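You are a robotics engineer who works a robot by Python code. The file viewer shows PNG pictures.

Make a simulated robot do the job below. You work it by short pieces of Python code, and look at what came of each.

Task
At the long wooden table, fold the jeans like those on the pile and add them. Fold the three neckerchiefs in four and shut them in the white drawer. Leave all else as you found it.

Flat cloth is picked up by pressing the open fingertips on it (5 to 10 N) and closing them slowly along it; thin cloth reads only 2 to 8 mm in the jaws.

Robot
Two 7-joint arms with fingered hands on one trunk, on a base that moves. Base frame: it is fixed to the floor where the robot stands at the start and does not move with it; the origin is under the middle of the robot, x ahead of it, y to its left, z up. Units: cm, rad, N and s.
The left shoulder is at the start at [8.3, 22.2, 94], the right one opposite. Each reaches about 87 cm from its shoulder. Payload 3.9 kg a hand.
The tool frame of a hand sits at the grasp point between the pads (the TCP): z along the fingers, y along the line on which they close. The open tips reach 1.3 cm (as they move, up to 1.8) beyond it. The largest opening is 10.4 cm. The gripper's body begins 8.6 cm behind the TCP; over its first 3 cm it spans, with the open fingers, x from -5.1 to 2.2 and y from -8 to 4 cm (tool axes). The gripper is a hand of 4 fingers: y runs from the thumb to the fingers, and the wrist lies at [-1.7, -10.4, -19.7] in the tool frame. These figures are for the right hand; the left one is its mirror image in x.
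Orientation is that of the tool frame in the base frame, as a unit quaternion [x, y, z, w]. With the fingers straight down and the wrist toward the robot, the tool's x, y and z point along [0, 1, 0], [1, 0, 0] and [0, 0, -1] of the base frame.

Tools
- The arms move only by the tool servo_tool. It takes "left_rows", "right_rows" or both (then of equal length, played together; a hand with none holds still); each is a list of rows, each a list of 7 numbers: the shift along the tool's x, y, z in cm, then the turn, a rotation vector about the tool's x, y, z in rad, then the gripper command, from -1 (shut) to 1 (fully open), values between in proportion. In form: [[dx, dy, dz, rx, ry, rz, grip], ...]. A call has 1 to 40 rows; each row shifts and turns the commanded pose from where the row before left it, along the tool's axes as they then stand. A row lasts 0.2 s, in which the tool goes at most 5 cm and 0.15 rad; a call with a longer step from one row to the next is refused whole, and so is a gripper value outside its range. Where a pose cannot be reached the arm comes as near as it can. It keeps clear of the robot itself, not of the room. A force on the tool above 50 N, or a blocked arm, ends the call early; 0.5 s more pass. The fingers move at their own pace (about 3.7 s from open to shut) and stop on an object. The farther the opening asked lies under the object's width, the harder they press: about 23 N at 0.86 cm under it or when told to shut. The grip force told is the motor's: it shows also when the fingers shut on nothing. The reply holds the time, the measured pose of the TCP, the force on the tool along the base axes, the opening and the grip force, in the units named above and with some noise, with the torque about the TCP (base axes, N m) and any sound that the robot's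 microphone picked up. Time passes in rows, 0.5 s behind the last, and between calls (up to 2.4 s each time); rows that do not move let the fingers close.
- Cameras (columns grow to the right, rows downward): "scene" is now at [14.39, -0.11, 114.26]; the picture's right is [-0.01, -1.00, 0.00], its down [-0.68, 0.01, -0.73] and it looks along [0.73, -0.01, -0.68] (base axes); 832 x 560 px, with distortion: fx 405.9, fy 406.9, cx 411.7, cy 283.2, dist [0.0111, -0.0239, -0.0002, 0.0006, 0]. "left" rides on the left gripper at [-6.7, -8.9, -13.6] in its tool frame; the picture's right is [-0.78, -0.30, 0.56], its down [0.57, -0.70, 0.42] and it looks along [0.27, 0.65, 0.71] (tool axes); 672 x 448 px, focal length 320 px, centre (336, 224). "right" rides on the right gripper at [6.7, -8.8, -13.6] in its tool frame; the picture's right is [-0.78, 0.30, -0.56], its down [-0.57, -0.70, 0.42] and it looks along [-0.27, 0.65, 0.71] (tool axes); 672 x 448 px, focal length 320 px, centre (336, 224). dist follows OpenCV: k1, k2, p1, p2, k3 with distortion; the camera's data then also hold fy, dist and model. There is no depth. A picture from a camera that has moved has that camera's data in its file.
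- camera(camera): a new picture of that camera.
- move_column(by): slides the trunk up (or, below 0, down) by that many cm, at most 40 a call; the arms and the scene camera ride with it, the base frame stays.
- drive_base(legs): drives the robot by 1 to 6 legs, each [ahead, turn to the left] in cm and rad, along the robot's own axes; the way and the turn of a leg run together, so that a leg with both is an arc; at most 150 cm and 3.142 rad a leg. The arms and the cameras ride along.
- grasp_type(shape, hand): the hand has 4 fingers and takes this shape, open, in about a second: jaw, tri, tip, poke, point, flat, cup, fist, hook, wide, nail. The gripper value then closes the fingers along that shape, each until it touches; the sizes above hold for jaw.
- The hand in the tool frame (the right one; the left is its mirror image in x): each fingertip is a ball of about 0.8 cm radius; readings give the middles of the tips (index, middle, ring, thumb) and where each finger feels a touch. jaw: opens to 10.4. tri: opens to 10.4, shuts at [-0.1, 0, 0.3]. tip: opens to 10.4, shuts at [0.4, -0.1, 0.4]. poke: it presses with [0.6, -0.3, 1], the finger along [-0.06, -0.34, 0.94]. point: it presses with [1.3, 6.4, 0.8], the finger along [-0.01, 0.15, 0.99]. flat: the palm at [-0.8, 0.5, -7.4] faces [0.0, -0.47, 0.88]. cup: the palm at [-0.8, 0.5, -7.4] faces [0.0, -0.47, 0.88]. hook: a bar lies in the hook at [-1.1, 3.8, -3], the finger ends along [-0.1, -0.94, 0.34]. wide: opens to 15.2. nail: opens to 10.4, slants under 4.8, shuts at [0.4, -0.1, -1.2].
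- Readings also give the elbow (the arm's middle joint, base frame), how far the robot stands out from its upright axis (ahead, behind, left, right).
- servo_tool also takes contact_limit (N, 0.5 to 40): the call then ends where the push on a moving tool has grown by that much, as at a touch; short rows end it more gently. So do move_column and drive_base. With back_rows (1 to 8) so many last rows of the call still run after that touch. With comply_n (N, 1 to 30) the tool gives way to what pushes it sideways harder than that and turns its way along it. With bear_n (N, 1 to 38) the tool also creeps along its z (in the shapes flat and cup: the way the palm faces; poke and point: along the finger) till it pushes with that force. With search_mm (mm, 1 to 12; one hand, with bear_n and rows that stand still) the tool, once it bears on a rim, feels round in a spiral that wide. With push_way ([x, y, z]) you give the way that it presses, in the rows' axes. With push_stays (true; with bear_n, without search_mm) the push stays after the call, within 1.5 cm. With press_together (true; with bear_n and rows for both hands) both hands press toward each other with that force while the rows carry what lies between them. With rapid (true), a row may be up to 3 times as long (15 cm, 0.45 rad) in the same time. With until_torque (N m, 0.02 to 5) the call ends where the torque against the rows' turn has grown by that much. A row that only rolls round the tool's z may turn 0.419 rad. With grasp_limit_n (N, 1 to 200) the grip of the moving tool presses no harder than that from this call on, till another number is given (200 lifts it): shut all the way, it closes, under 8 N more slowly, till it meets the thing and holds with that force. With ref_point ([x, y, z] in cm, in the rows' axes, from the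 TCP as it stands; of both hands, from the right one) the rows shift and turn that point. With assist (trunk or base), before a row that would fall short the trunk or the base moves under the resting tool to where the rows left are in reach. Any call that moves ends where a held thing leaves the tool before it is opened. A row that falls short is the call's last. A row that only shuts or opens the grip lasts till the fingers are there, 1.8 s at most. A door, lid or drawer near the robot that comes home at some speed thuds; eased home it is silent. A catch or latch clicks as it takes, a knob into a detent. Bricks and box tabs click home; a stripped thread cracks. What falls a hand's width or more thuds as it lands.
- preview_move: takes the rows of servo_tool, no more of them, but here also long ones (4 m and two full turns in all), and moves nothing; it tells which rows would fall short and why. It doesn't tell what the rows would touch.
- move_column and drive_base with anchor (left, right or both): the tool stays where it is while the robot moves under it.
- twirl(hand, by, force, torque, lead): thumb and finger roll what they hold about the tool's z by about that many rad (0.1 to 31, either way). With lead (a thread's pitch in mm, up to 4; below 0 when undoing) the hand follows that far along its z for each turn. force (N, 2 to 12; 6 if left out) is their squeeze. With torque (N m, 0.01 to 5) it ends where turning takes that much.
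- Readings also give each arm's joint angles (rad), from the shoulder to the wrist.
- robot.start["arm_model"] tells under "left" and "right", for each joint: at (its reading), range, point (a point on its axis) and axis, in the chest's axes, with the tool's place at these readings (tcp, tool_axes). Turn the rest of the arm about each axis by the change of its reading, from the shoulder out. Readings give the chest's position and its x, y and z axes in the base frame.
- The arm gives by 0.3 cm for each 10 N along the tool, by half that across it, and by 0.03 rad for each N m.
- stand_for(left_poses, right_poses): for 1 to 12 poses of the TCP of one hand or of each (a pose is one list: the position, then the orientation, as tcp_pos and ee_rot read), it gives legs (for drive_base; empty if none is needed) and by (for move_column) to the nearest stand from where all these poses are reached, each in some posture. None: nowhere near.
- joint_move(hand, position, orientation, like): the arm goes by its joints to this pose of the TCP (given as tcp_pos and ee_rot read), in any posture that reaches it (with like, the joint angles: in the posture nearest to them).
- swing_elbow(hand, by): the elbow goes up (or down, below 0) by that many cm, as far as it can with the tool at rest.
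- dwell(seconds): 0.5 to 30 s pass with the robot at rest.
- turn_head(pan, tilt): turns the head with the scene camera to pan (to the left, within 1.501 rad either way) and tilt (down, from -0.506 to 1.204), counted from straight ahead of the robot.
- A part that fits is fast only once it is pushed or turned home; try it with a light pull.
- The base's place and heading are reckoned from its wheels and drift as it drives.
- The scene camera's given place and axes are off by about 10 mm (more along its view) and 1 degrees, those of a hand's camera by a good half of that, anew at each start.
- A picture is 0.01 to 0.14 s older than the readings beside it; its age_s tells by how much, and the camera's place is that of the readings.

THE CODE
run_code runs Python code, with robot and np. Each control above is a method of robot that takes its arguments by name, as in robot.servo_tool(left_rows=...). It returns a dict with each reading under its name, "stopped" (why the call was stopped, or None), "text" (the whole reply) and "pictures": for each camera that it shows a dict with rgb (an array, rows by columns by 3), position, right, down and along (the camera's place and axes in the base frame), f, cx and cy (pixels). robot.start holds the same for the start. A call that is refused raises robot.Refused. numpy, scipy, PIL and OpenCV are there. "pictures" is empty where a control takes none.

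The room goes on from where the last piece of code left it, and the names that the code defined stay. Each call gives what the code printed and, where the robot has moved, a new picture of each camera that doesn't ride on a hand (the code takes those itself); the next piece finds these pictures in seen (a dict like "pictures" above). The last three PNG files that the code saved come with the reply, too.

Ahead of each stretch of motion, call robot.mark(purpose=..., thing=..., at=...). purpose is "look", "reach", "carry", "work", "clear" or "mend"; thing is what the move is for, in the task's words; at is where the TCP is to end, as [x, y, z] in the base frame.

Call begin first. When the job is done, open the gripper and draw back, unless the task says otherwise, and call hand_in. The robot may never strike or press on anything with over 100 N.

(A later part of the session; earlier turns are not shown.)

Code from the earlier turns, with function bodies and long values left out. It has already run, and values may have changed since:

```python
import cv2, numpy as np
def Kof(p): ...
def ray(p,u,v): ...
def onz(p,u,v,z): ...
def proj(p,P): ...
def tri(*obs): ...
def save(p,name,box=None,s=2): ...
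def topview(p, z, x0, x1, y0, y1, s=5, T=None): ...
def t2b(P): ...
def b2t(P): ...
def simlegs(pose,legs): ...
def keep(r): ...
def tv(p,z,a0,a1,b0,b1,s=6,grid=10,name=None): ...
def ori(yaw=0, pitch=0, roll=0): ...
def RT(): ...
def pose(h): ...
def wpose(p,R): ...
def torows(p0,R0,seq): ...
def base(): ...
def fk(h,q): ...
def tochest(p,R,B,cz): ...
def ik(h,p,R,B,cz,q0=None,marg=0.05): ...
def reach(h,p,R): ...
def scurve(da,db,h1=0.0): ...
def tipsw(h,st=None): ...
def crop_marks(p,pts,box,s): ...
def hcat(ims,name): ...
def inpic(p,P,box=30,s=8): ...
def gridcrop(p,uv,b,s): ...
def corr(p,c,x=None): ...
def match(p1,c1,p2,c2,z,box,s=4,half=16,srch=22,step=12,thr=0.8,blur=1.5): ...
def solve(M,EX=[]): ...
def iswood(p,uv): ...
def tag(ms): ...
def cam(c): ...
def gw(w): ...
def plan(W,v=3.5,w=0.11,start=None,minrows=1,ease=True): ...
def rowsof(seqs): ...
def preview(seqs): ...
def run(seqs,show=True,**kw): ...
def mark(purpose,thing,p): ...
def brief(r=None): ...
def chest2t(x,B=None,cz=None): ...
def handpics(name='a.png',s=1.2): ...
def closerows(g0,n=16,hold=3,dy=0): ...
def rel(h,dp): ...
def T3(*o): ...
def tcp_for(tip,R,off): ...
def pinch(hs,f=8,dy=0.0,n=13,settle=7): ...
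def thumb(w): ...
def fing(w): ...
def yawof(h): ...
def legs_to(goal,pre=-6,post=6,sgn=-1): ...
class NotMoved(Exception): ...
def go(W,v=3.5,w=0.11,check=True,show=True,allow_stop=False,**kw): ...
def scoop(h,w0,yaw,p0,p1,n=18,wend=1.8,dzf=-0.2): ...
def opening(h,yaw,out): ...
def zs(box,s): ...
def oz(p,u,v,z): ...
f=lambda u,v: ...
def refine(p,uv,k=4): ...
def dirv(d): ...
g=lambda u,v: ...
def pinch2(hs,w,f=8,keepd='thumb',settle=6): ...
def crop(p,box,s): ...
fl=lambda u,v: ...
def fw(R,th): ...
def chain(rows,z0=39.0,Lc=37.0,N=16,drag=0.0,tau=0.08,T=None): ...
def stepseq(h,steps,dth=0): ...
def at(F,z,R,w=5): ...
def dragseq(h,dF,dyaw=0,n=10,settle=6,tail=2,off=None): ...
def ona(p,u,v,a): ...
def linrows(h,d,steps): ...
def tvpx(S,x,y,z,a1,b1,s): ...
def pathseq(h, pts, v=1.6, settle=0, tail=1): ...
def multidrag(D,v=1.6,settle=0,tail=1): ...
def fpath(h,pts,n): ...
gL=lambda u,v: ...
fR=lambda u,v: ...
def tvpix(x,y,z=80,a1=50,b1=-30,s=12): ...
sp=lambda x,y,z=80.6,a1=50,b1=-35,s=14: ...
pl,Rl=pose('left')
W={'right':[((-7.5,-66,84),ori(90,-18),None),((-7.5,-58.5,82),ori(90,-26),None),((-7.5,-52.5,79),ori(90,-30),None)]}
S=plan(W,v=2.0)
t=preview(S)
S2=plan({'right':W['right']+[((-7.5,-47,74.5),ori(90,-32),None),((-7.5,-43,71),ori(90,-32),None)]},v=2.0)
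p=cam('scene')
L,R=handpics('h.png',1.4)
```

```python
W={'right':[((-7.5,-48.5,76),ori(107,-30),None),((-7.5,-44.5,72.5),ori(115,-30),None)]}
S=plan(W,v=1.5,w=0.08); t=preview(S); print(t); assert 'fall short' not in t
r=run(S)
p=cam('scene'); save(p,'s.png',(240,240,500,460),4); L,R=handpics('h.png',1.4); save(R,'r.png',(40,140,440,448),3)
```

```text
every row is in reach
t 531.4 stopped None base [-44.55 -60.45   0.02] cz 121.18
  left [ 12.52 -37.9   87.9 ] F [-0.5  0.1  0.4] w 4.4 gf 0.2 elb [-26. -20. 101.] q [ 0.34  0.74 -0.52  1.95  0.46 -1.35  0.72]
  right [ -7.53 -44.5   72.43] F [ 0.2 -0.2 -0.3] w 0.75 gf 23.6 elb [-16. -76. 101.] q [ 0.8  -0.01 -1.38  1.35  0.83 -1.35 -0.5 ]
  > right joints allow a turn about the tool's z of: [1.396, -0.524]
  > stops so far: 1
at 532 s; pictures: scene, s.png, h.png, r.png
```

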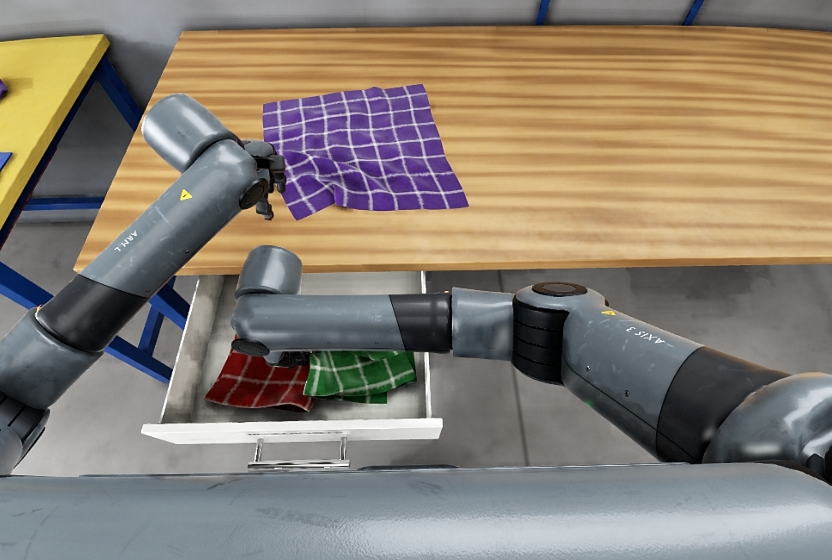

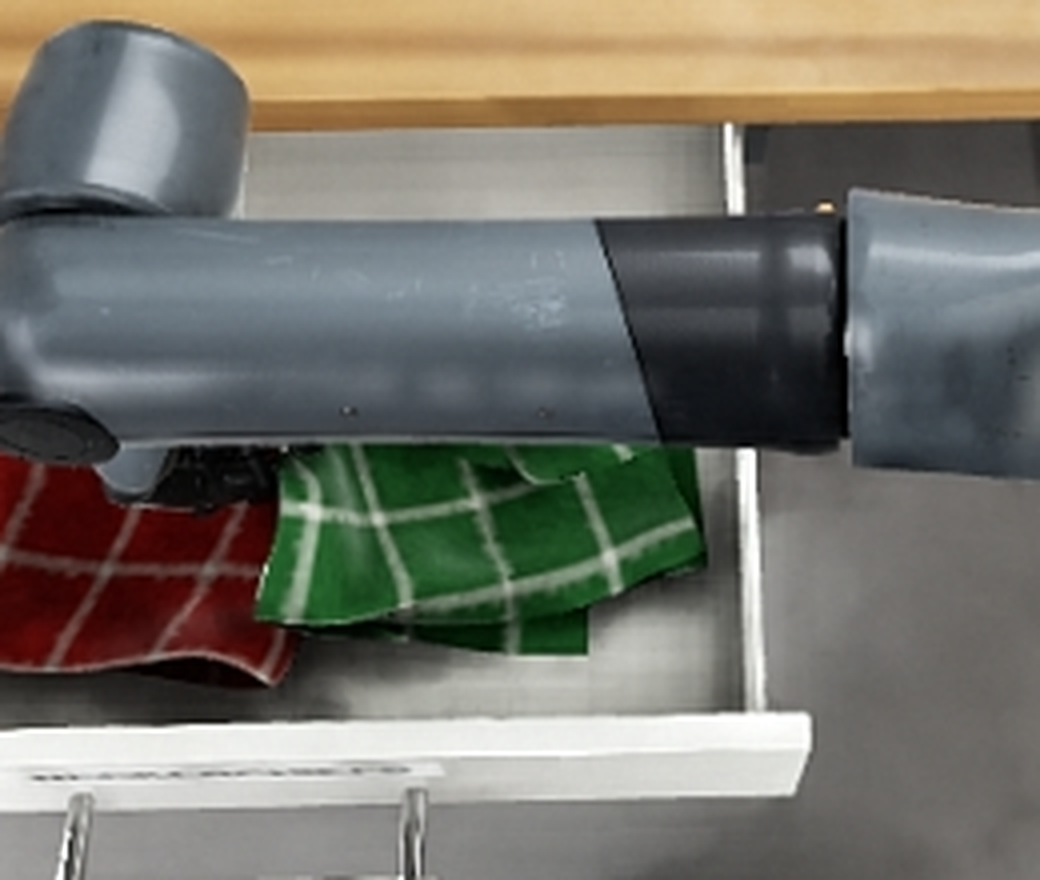

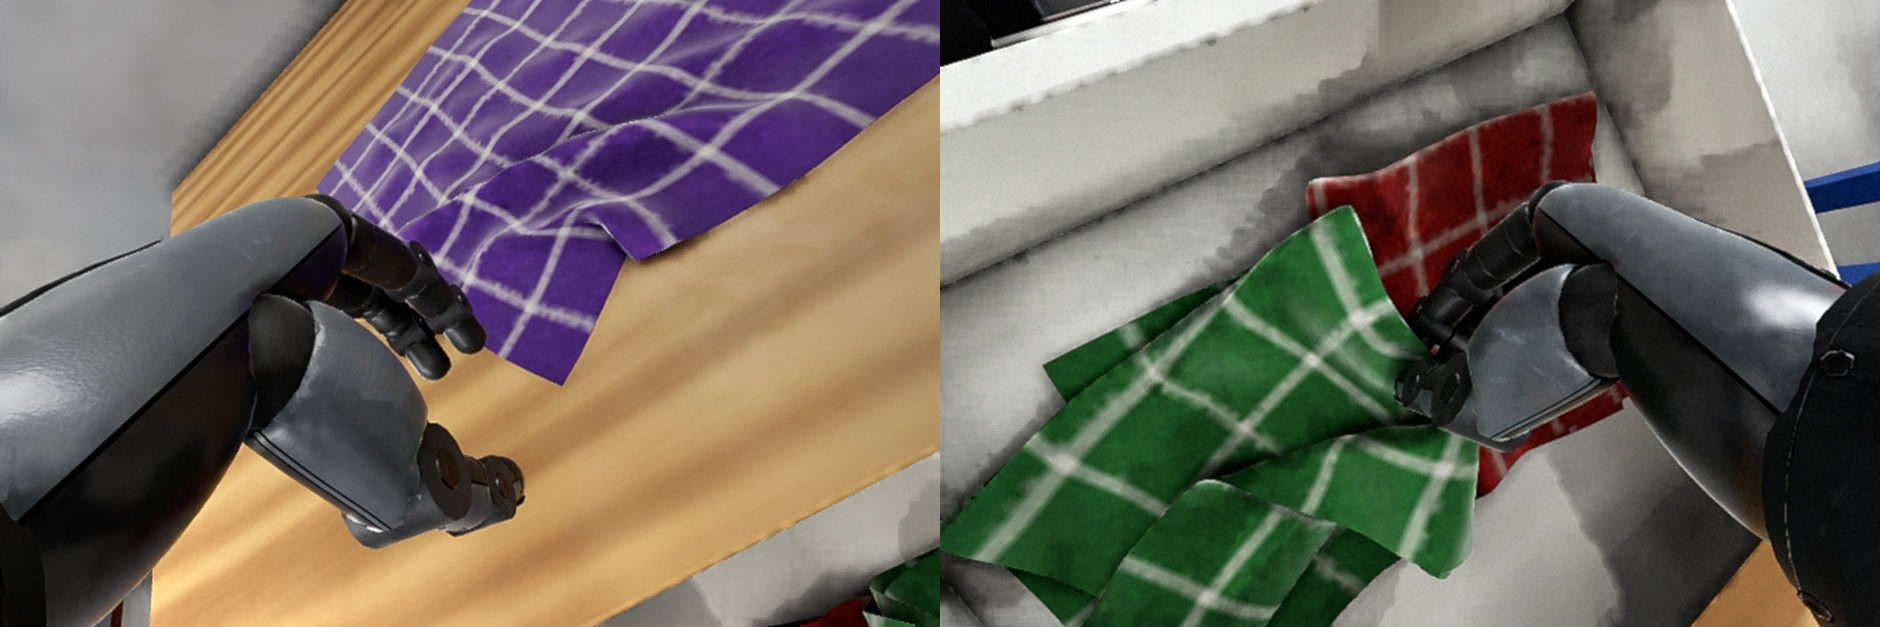

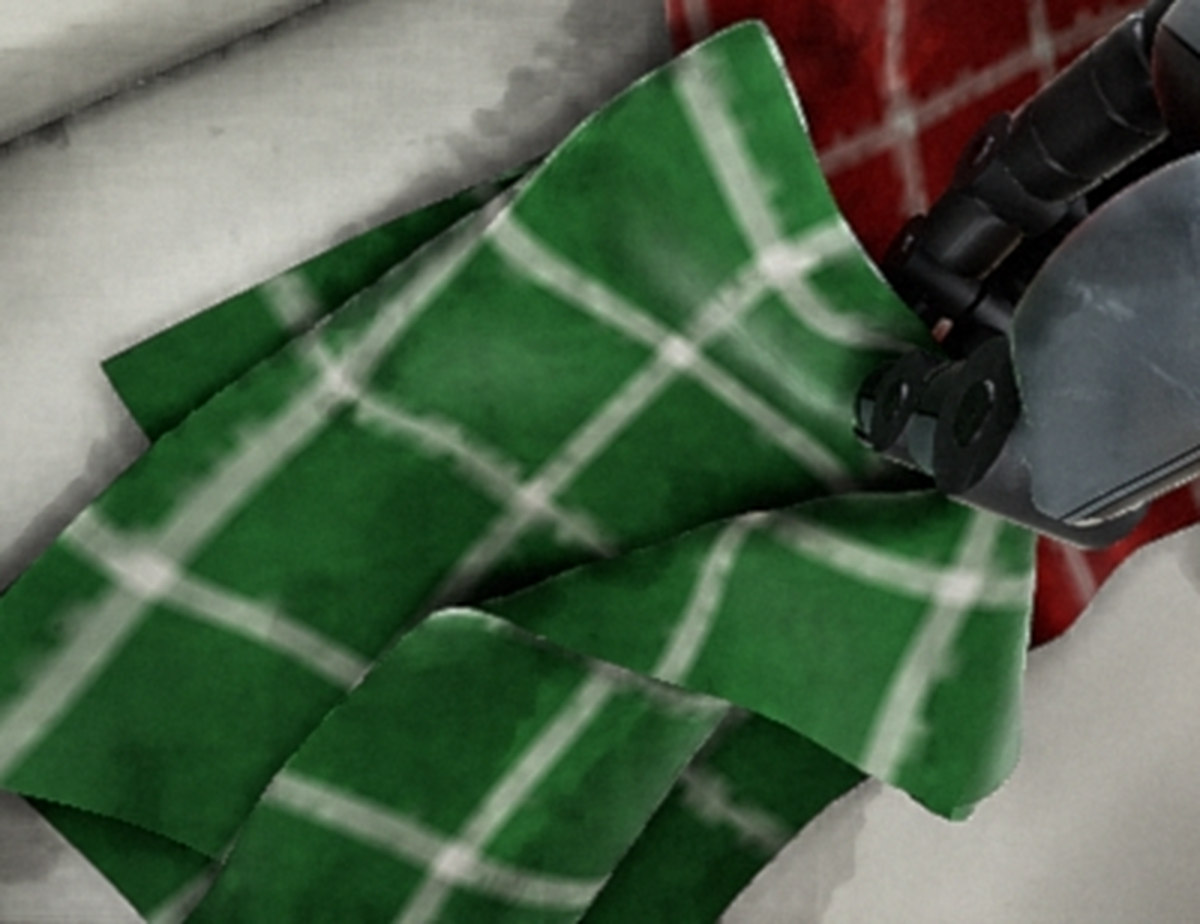

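```python
tv(R,69,-22,8,-68,-34,30,5,'d.png')
tv(p,69,-22,8,-68,-34,30,5,'d2.png')
save(L,'l.png',(500,330,672,448),6)
```

```text
at 532 s; pictures: d.png, d2.png, l.png
```

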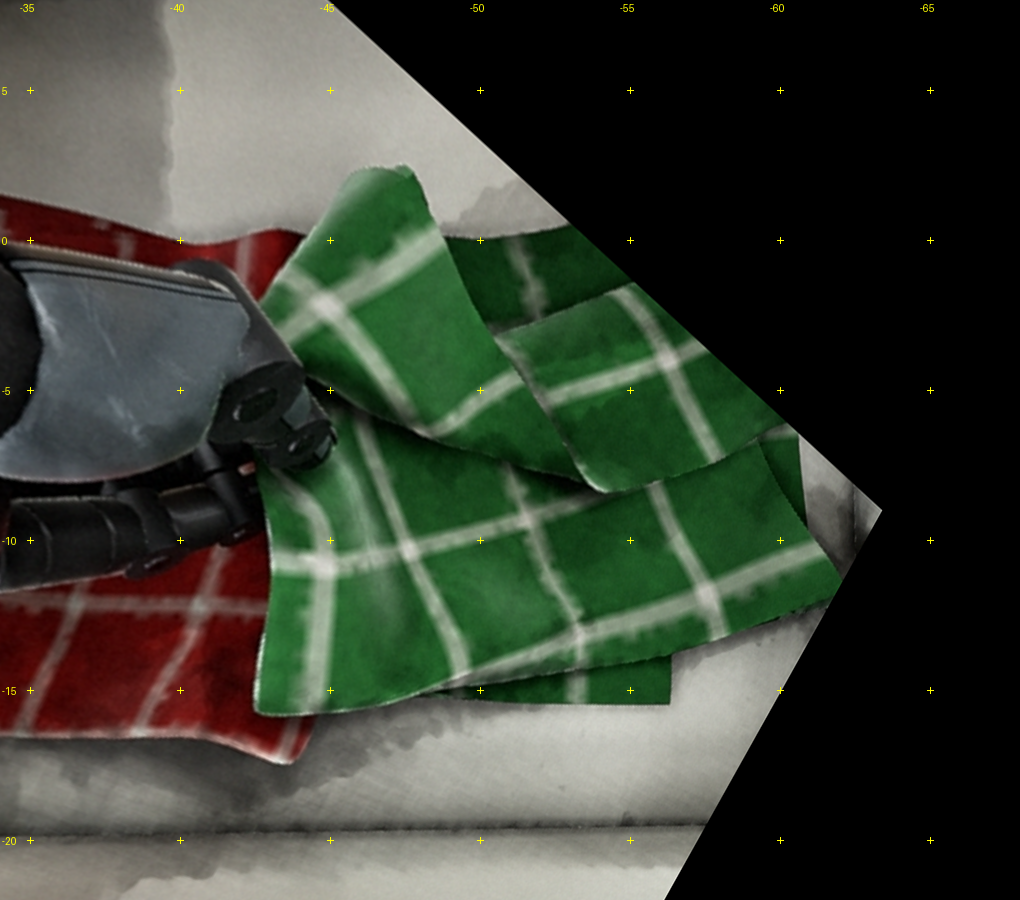

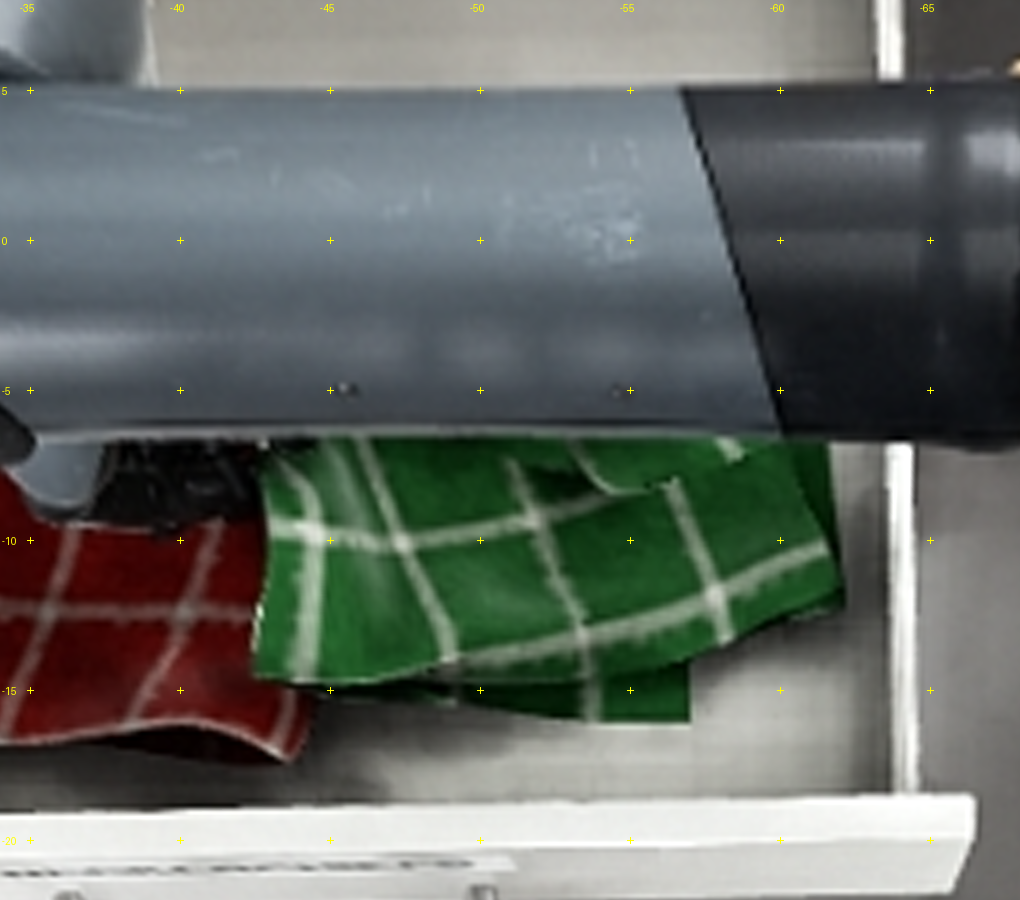

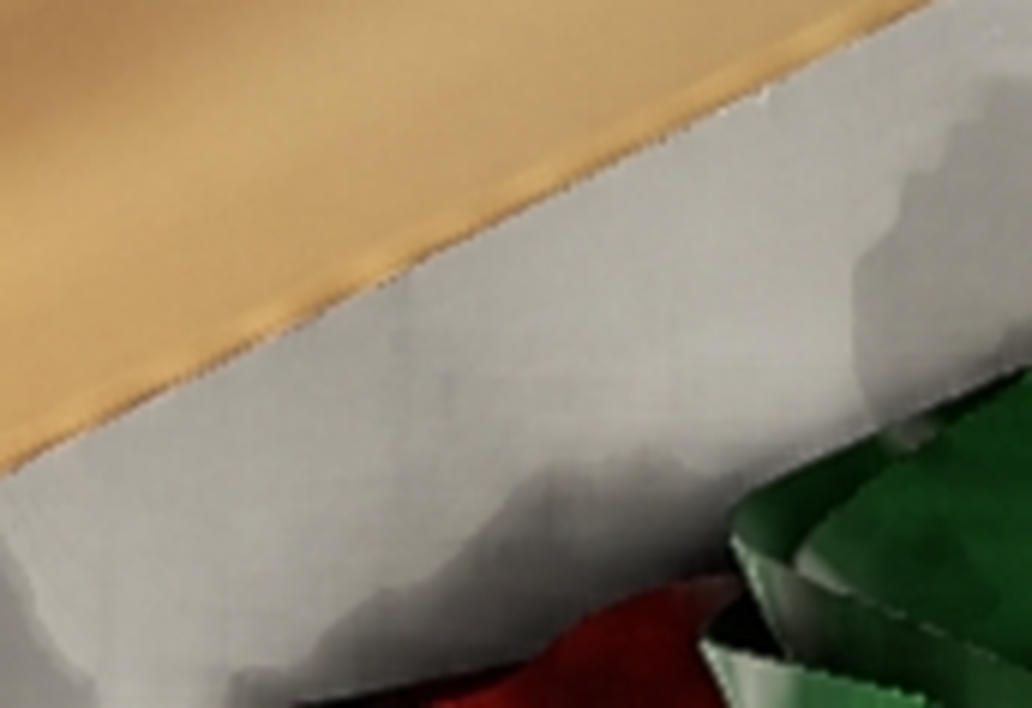

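```python
p0,R0=pose('right'); F=p0+R0.apply(fing(0)); print(F)
S={'right':fpath('right',[((None,F[1]+0.8,70.9),None,0.0),((F[0]-0.6,F[1]+3.2,70.7),ori(112,-27),3.0),((F[0]-0.6,F[1]+5.5,71.6),ori(105,-20),5.0),((F[0]+1,F[1]+4,79),ori(95,-10),5.0),((F[0]+2,F[1]-6,86),ori(80,-8),3.5)],[3,5,4,3,4])}
t=preview(S); print(t); assert 'fall short' not in t
mark('clear','green neckerchief',S['right'][-1][0])
r=run(S)
p=cam('scene'); save(p,'s.png',(240,240,500,460),4); L,R=handpics('h.png',1.4); tv(R,68.5,-22,8,-68,-34,30,5,'d.png')
```

```text
[ -7.74 -44.05  71.71]
every row is in reach
t 535.8 stopped None base [-44.55 -60.45   0.02] cz 121.11
  left [ 12.52 -37.98  87.95] F [-0.4  0.2  0.4] w 4.4 gf 0.0 elb [-26. -20. 101.] q [ 0.34  0.74 -0.52  1.95  0.46 -1.36  0.72]
  right [ -6.16 -52.46  86.86] F [ 0.4  0.  -0.3] w 3.55 gf 0.1 elb [-17. -93. 101.] q [ 0.63  0.53 -1.08  2.14  0.78 -1.32  0.08]
  > right joints allow a turn about the tool's z of: [1.571, -1.396]
  > stops so far: 1
at 536 s; pictures: scene, s.png, h.png, d.png
```

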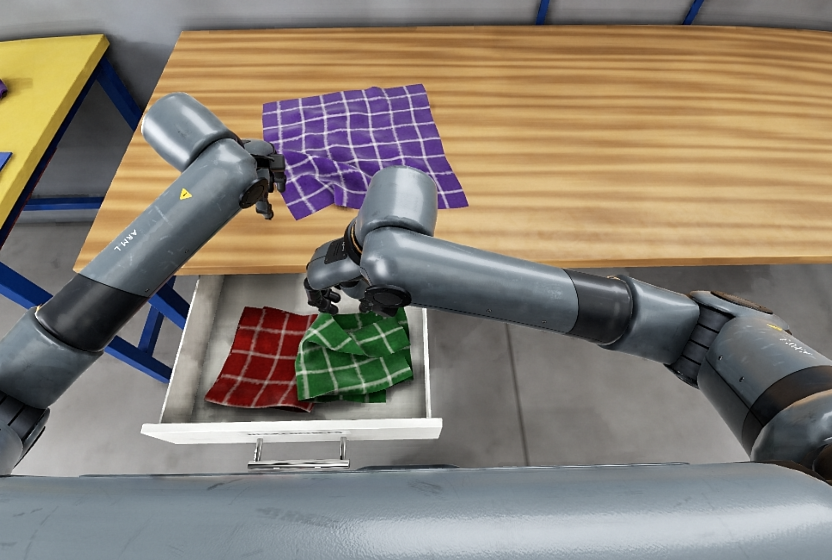

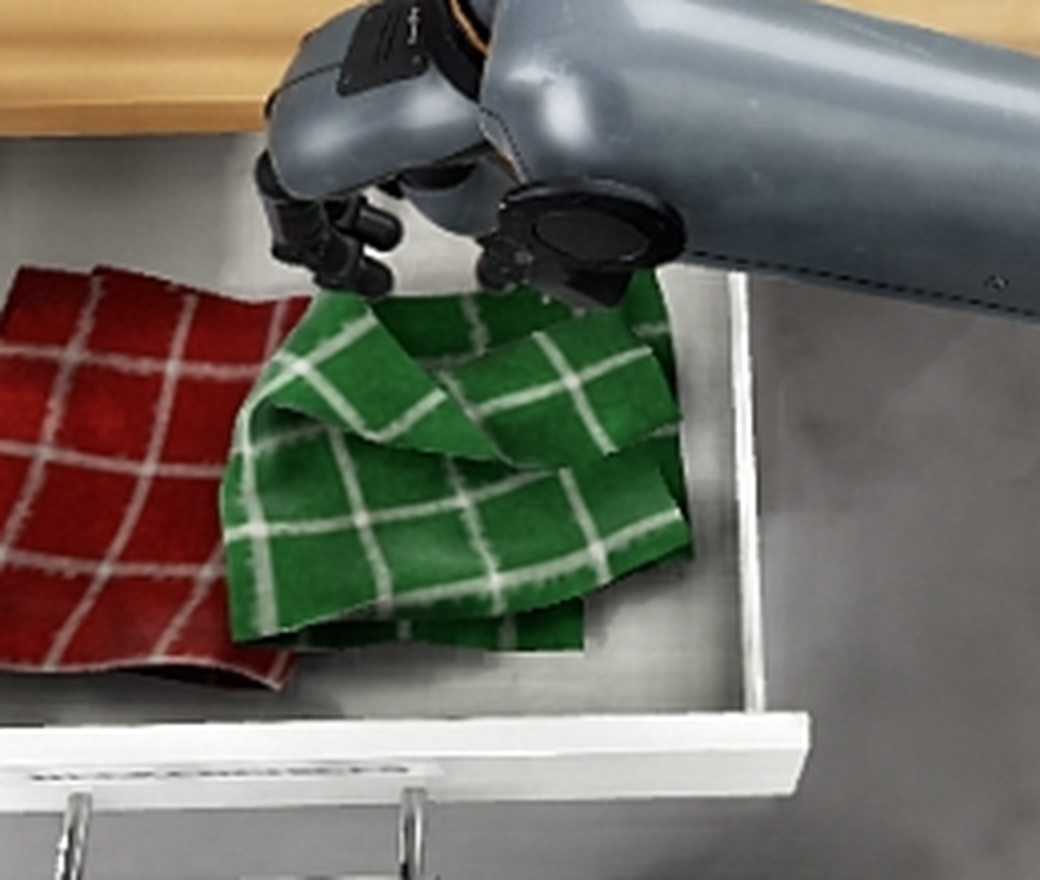

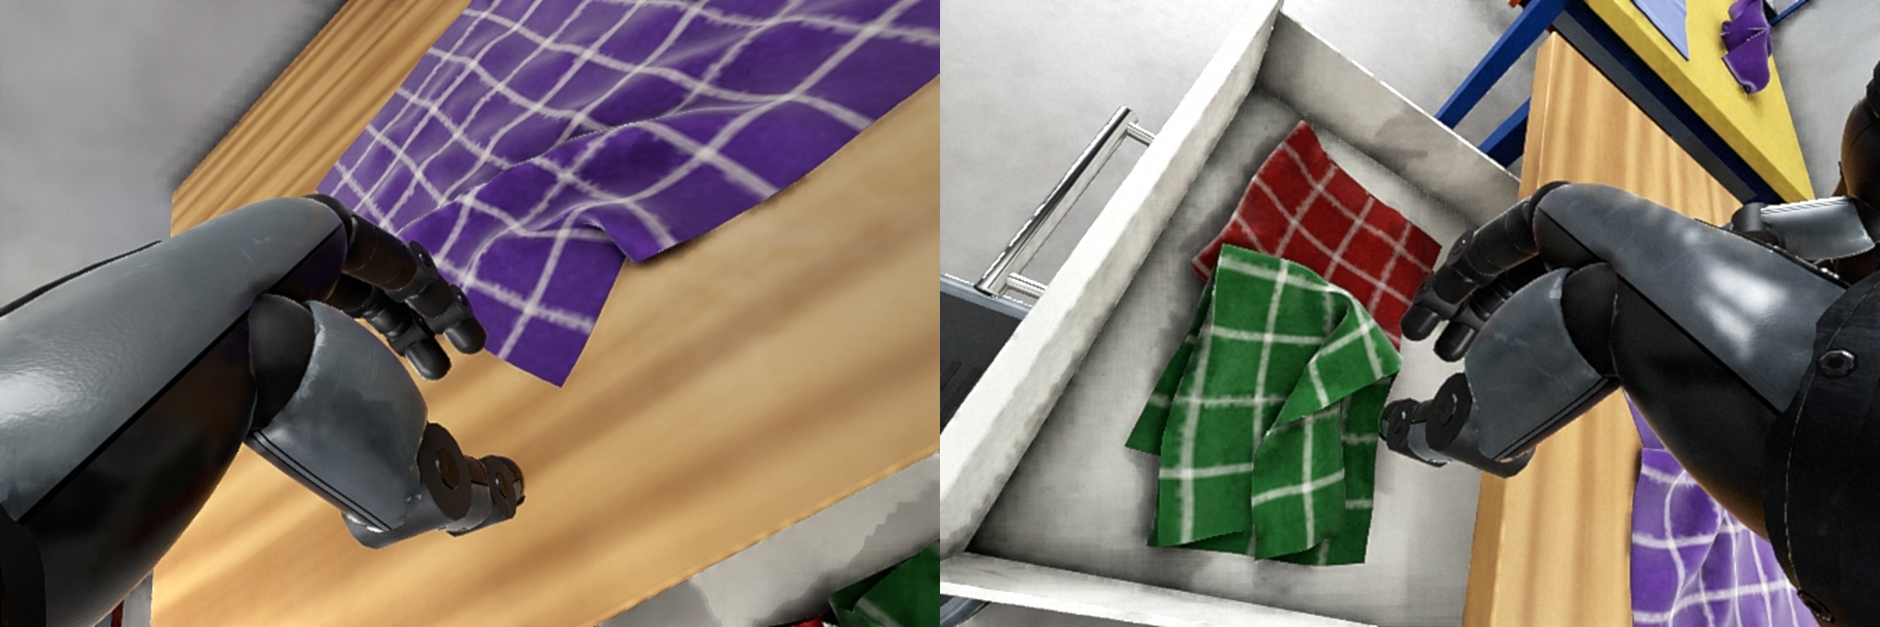

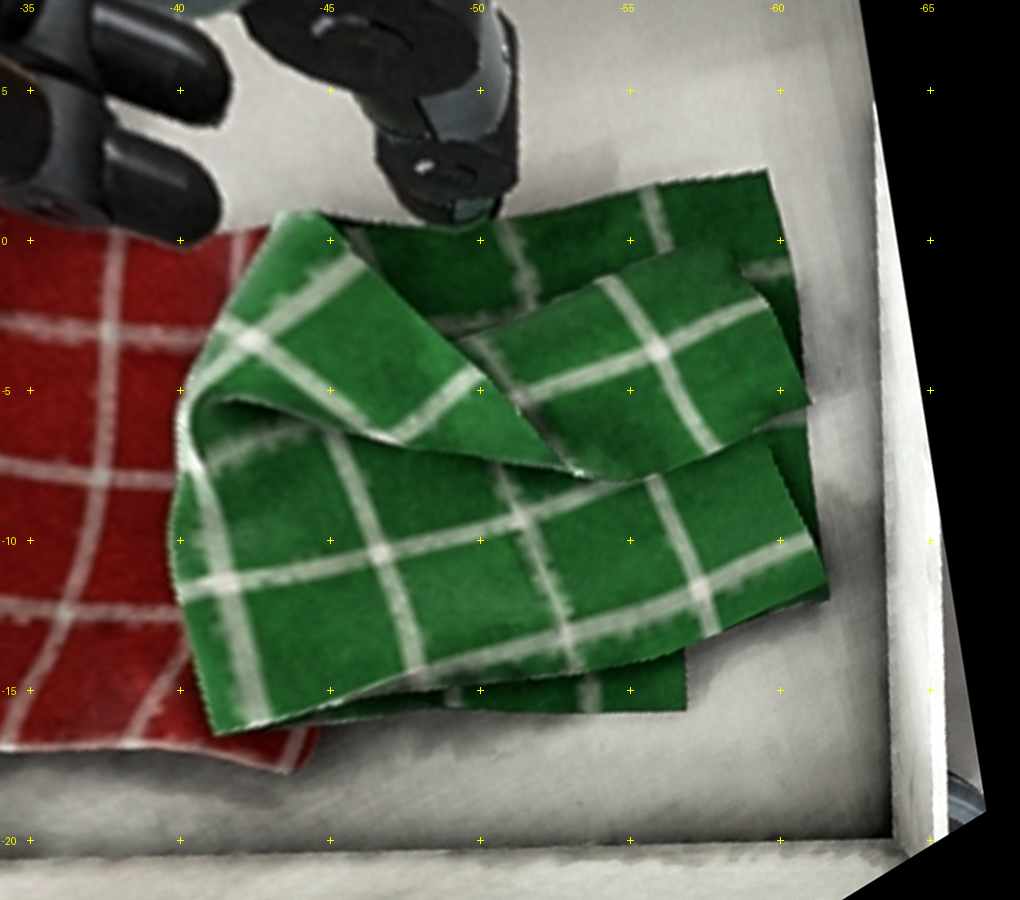

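```python
def tvp(pic,x,y,z,a1,b1,s): return (pic,*np.array(proj(pic,t2b(np.array([a1-y/s,b1-x/s,z])))).ravel()[:2])
D_=lambda x,y: tvp(R,x,y,68.5,8,-34,30)
S_=lambda x,y:(p,240+x/4-0.375,240+y/4-0.375)
for nm,d,s in [('flap L4xl1',(253,340),(296,368)),('flap L5 edge',(478,371),(443,394)),('flap L5 nose',(395,441),(372,437)),('flap tip',(580,472),(508,462)),('near L5',(380,553),(361,521)),('near L6',(521,521),(464,503)),('near L4',(224,583),(257,529)),('near L7 mid',(700,591),(598,549)),('near L6 mid',(569,635),(494,581)),('far L7',(659,352),(571,381)),('far L7 nose',(716,450),(612,450)),('far L7 edge',(608,279),(538,334)),('inner L6',(507,220),(467,296)),('low corner',(686,709),(584,650)),('top near corner',(828,598),(691,556)),('hinge near',(217,733),(236,641)),('flap L4 edge',(364,260),(375,318))]:
    X,e=T3(D_(*d),S_(*s)); print(nm,np.round(X,1),e[0])
save(R,'r.png',(120,160,350,420),4.5)
```

```text
flap L4xl1 [ -3.9 -43.5  70.9] 0.24
flap L5 edge [ -4.6 -50.2  69.8] 0.17
flap L5 nose [ -6.5 -47.   69. ] 0.36
flap tip [ -8.1 -53.5  70.5] 0.19
near L5 [-10.5 -46.9  69.4] 0.14
near L6 [ -9.3 -51.3  68.7] 0.11
near L4 [-11.6 -42.9  71.7] 0.2
near L7 mid [-11.8 -57.4  70.2] 0.0
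near L6 mid [-13.2 -53.1  69.8] 0.15
far L7 [ -5.1 -56.3  72.8] 0.1
far L7 nose [ -7.5 -57.9  70.5] 0.0
far L7 edge [ -2.6 -54.7  72.2] 0.16
inner L6 [  1.7 -50.4  66.8] 0.23
low corner [-15.7 -56.8  67.9] 0.02
top near corner [-12.  -61.5  69.8] 0.01
hinge near [-16.2 -42.6  71.3] 0.15
flap L4 edge [ -1.1 -46.7  70.3] 0.25
at 536 s; pictures: r.png
```

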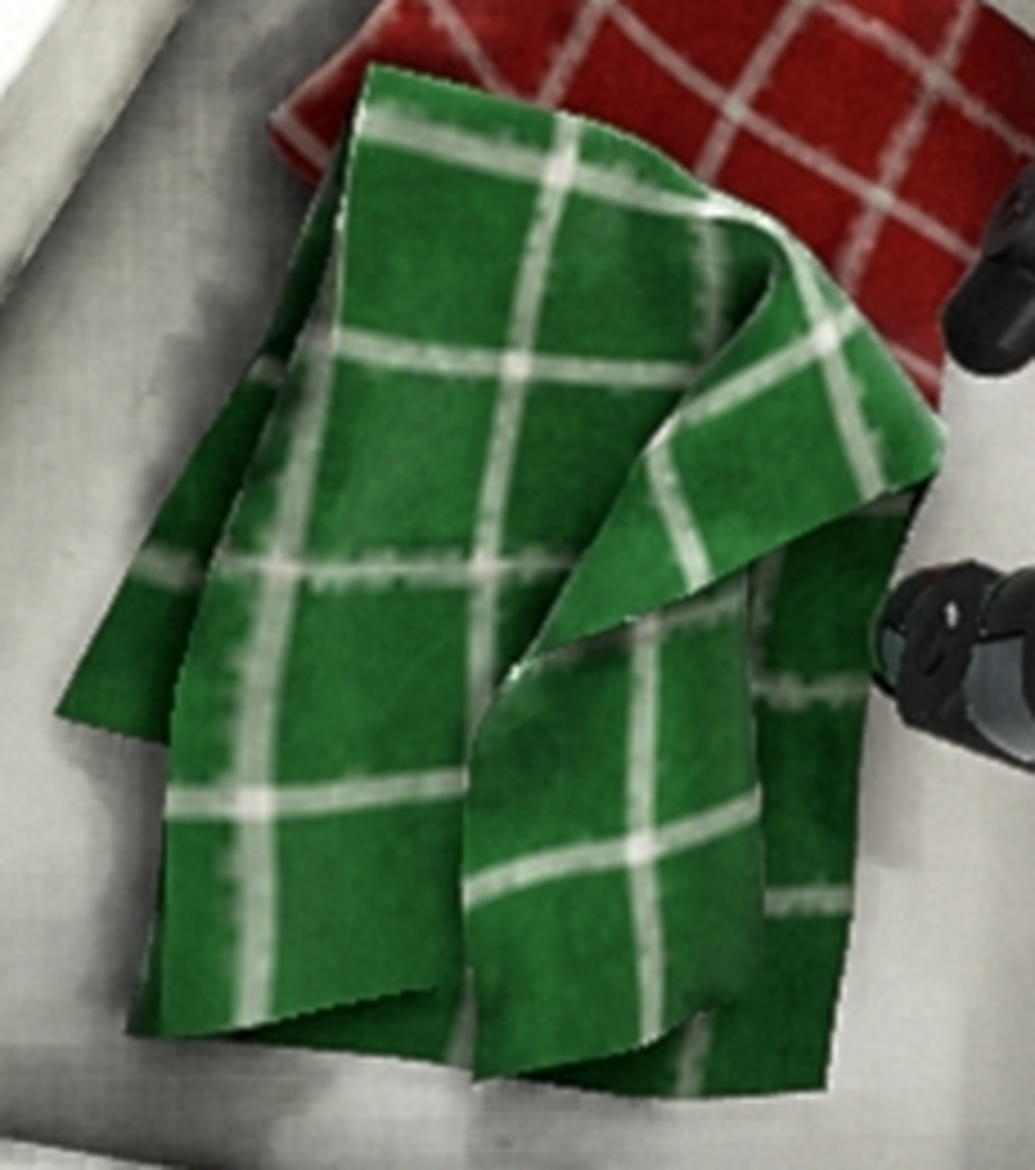

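```python
W={'right':[(at((-9,-55),79,ori(35,-6),0.5),ori(35,-6),gw(1.0)),(at((-9.7,-55.8),73,ori(15,-6),0.5),ori(15,-6),gw(0.5)),(at((-9.5,-55.7),70.0,ori(15,-6),0.5),ori(15,-6),gw(0.5))]}
S=plan(W,v=[3,2.5,1.5]); t=preview(S); print(t,len(S['right'])); assert 'fall short' not in t
mark('mend','green neckerchief',W['right'][-1][0])
r=run(S)
print(np.round([b2t(x) for x in tipsw('right')],2))
p=cam('scene'); L,R=handpics('h.png',1.4)
```

```text
every row is in reach 14
t 539.0 stopped None base [-44.55 -60.45   0.02] cz 121.17
  left [ 12.52 -37.96  87.94] F [-0.2  0.2  0. ] w 4.4 gf 0.1 elb [-26. -20. 101.] q [ 0.34  0.74 -0.52  1.95  0.46 -1.36  0.72]
  right [-10.57 -55.89  70.45] F [ 0.2 -0.2 -0.1] w 0.57 gf 0.1 elb [-33. -91.  94.] q [ 0.1   0.39 -1.25  1.85 -0.27 -1.25  1.14]
  > right joints allow a turn about the tool's z of: [1.047, -4.538]
  > stops so far: 1
[[ -9.91 -54.86  69.96]
 [ -9.33 -56.69  69.98]
 [ -8.73 -58.54  70.31]
 [-11.6  -56.1   70.27]]
at 539 s; pictures: scene, h.png
```

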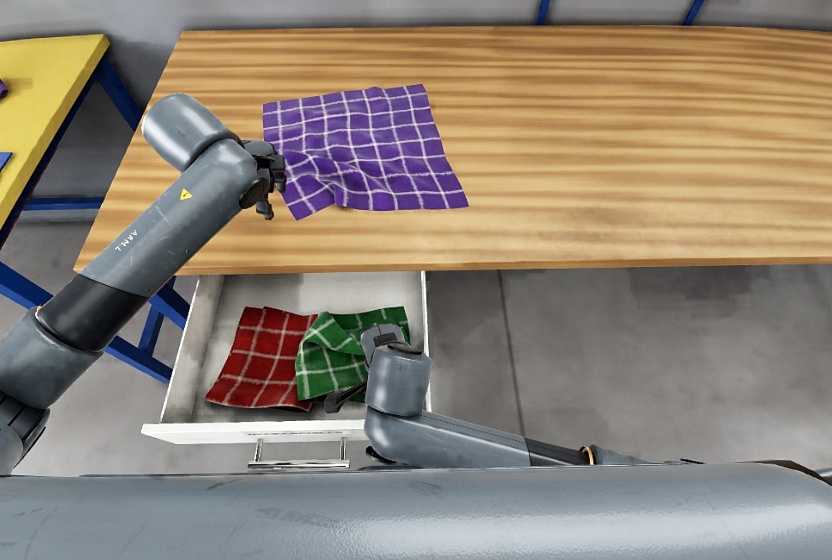

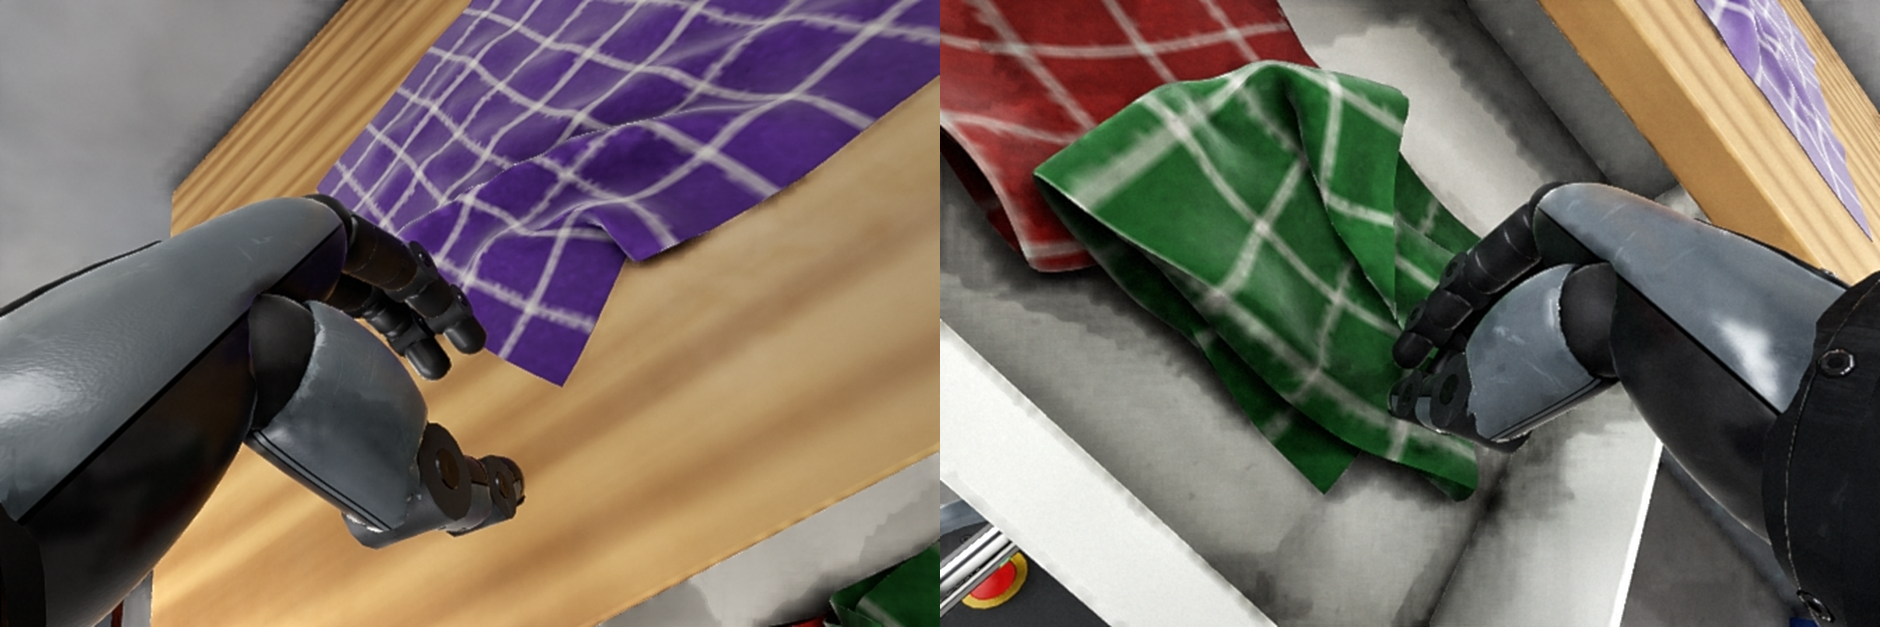

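```python
C0=np.array([-6.16,-52.46,86.86])+ori(80,-8).apply([6.7,-8.8,-13.6])
def tri2(x,y,u,v):
    A=np.zeros((3,3));b=np.zeros(3);Q=[]
    o1=C0; r1=np.array([8-y/30,-34-x/30,68.5])-o1
    o2=b2t(R['position']); r2=oz(*fR(u,v),60)-o2
    for o,r in((o1,r1),(o2,r2)):
        r=r/np.linalg.norm(r); M=np.eye(3)-np.outer(r,r);A+=M;b+=M@o;Q.append((o,M))
    X=np.linalg.solve(A,b); return np.round(X,1),round(float(np.linalg.norm(Q[0][1]@(X-o1))),2)
for nm,a in [('flap L4xl1',(253,340,1335,92)),('flap L5 edge',(478,371,1394,221)),('flap L5 nose',(395,441,1326,200)),('flap tip',(580,472,1397,318)),('near L5',(380,553,1262,231)),('near L6',(521,521,1338,297)),('near L4',(224,583,1181,128)),('near L6 mid',(569,635,1316,377)),('low corner',(686,709,1325,493)),('hinge near',(217,733,1033,174)),('flap L4 edge',(364,260,1401,131))]:
    print(nm,tri2(*a))
save(R,'r.png',(200,100,420,370),4)
```

```text
flap L4xl1 (array([ -4.2, -43.8,  71.2]), 0.06)
flap L5 edge (array([ -4.4, -49.9,  68.8]), 0.08)
flap L5 nose (array([ -6.7, -47.1,  68.6]), 0.05)
flap tip (array([ -7.7, -53.4,  68.1]), 0.15)
near L5 (array([-10.4, -46.7,  68.6]), 0.04)
near L6 (array([ -9.2, -51. ,  67.5]), 0.12)
near L4 (array([-11.6, -42.9,  71.2]), 0.06)
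near L6 mid (array([-13.1, -52.9,  68.5]), 0.06)
low corner (array([-15.6, -56.7,  67. ]), 0.12)
hinge near (array([-16.3, -42.4,  70.6]), 0.04)
flap L4 edge (array([ -1.4, -46.7,  70.4]), 0.1)
at 539 s; pictures: r.png
```

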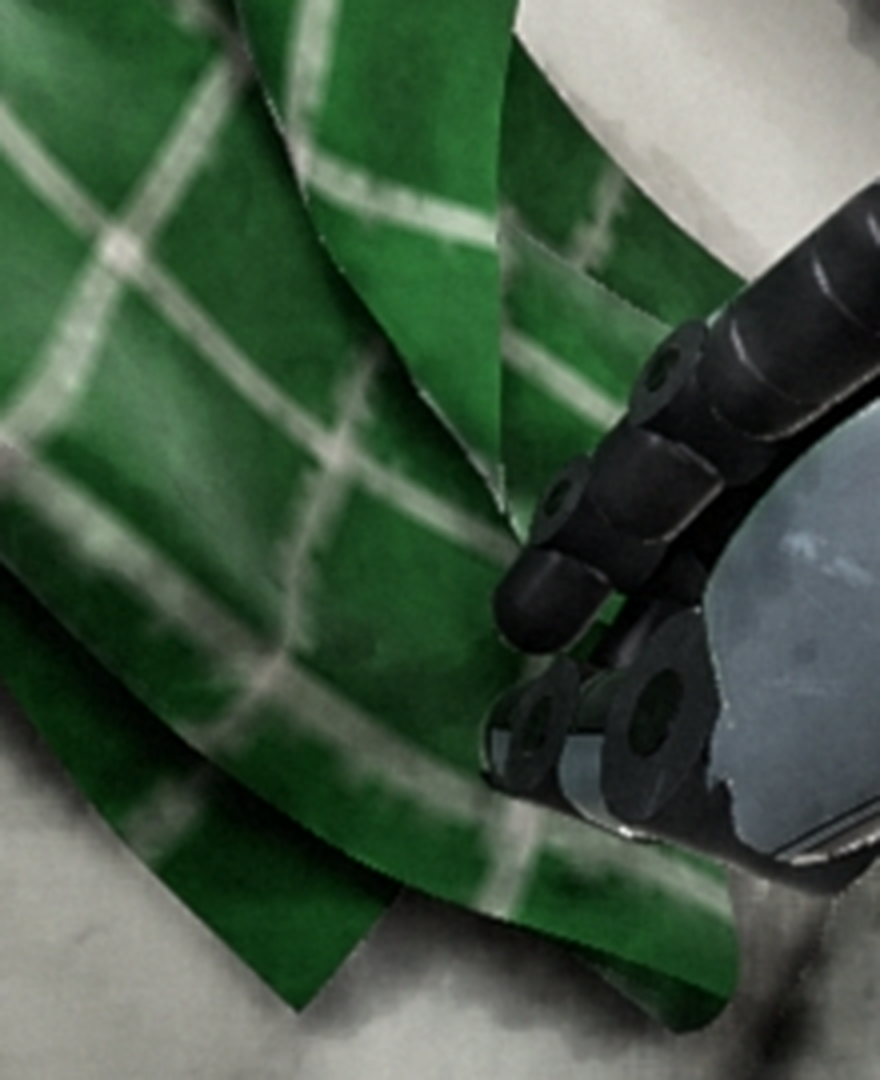

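```python
S={'right':fpath('right',[((-8.9,-55.6,68.5),None,None),((-4,-54.8,68.45),ori(15,3),None),((2.2,-53.5,68.5),ori(12,12),None),((2.4,-53.5,70.5),None,None)],[3,5,6,2])}
t=preview(S); print(t); assert 'fall short' not in t
mark('mend','green neckerchief',S['right'][-1][0])
r=run(S)
print(np.round([b2t(x) for x in tipsw('right')],2))
p=cam('scene'); save(p,'s.png',(240,240,500,460),4); L,R=handpics('h.png',1.4)
```

```text
every row is in reach
t 542.5 stopped None base [-44.55 -60.45   0.02] cz 121.04
  left [ 12.52 -37.96  87.96] F [-0.3  0.3 -0.2] w 4.4 gf 0.1 elb [-26. -20. 101.] q [ 0.34  0.74 -0.52  1.95  0.47 -1.36  0.72]
  right [  1.31 -53.69  70.71] F [ 0.5 -0.1 -0.4] w 0.57 gf 0.1 elb [-29. -88.  94.] q [ 0.23  0.3  -1.2   1.54 -0.53 -1.    1.36]
  > right joints allow a turn about the tool's z of: [0.873, -3.665]
  > stops so far: 1
[[  2.14 -52.68  70.53]
 [  2.57 -54.55  70.61]
 [  3.01 -56.44  70.93]
 [  0.38 -53.83  70.21]]
at 542 s; pictures: scene, s.png, h.png
```

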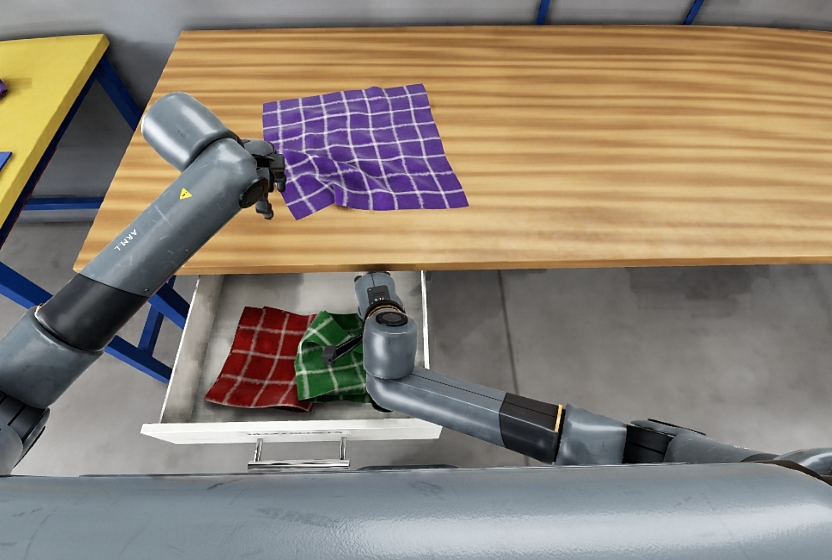

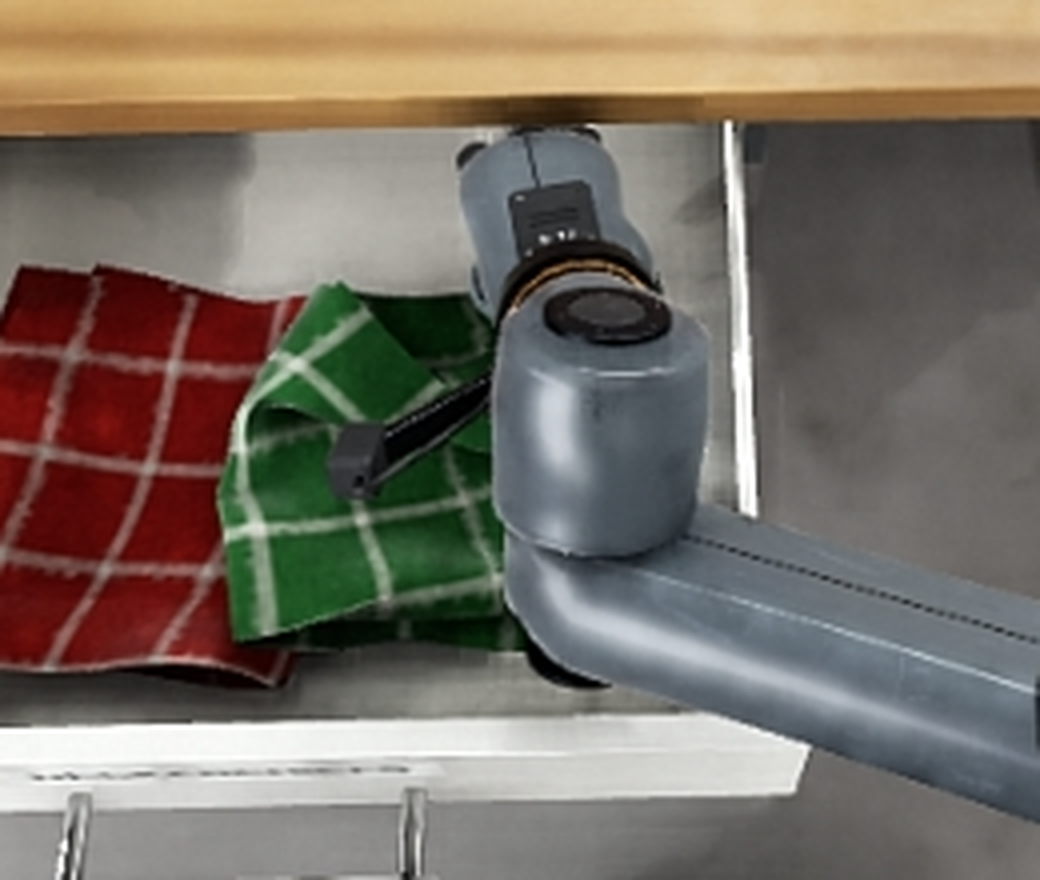

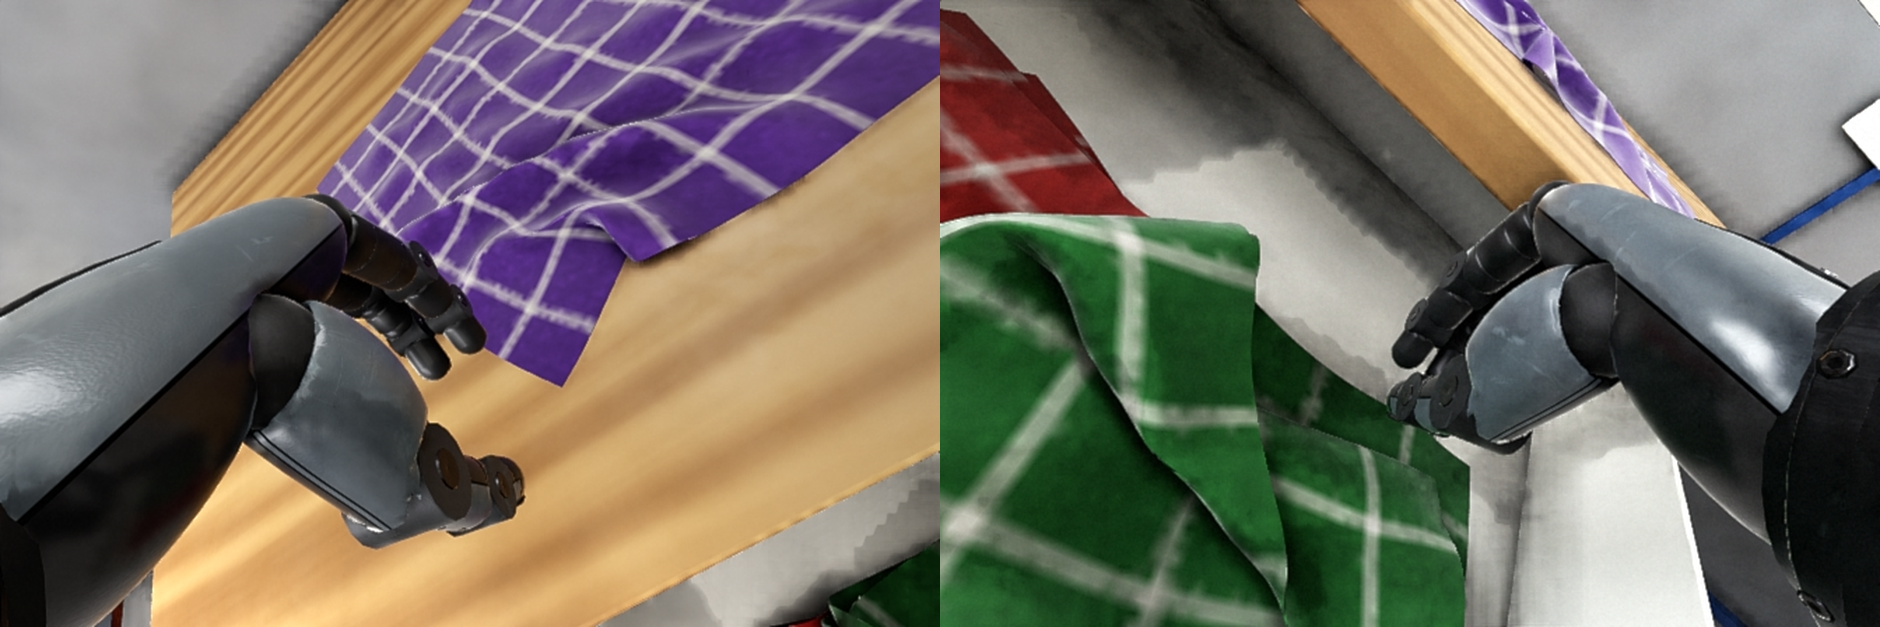

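```python
tv(R,68.2,-16,8,-66,-38,36,5,'d.png')
```

```text
at 542 s; pictures: d.png
```

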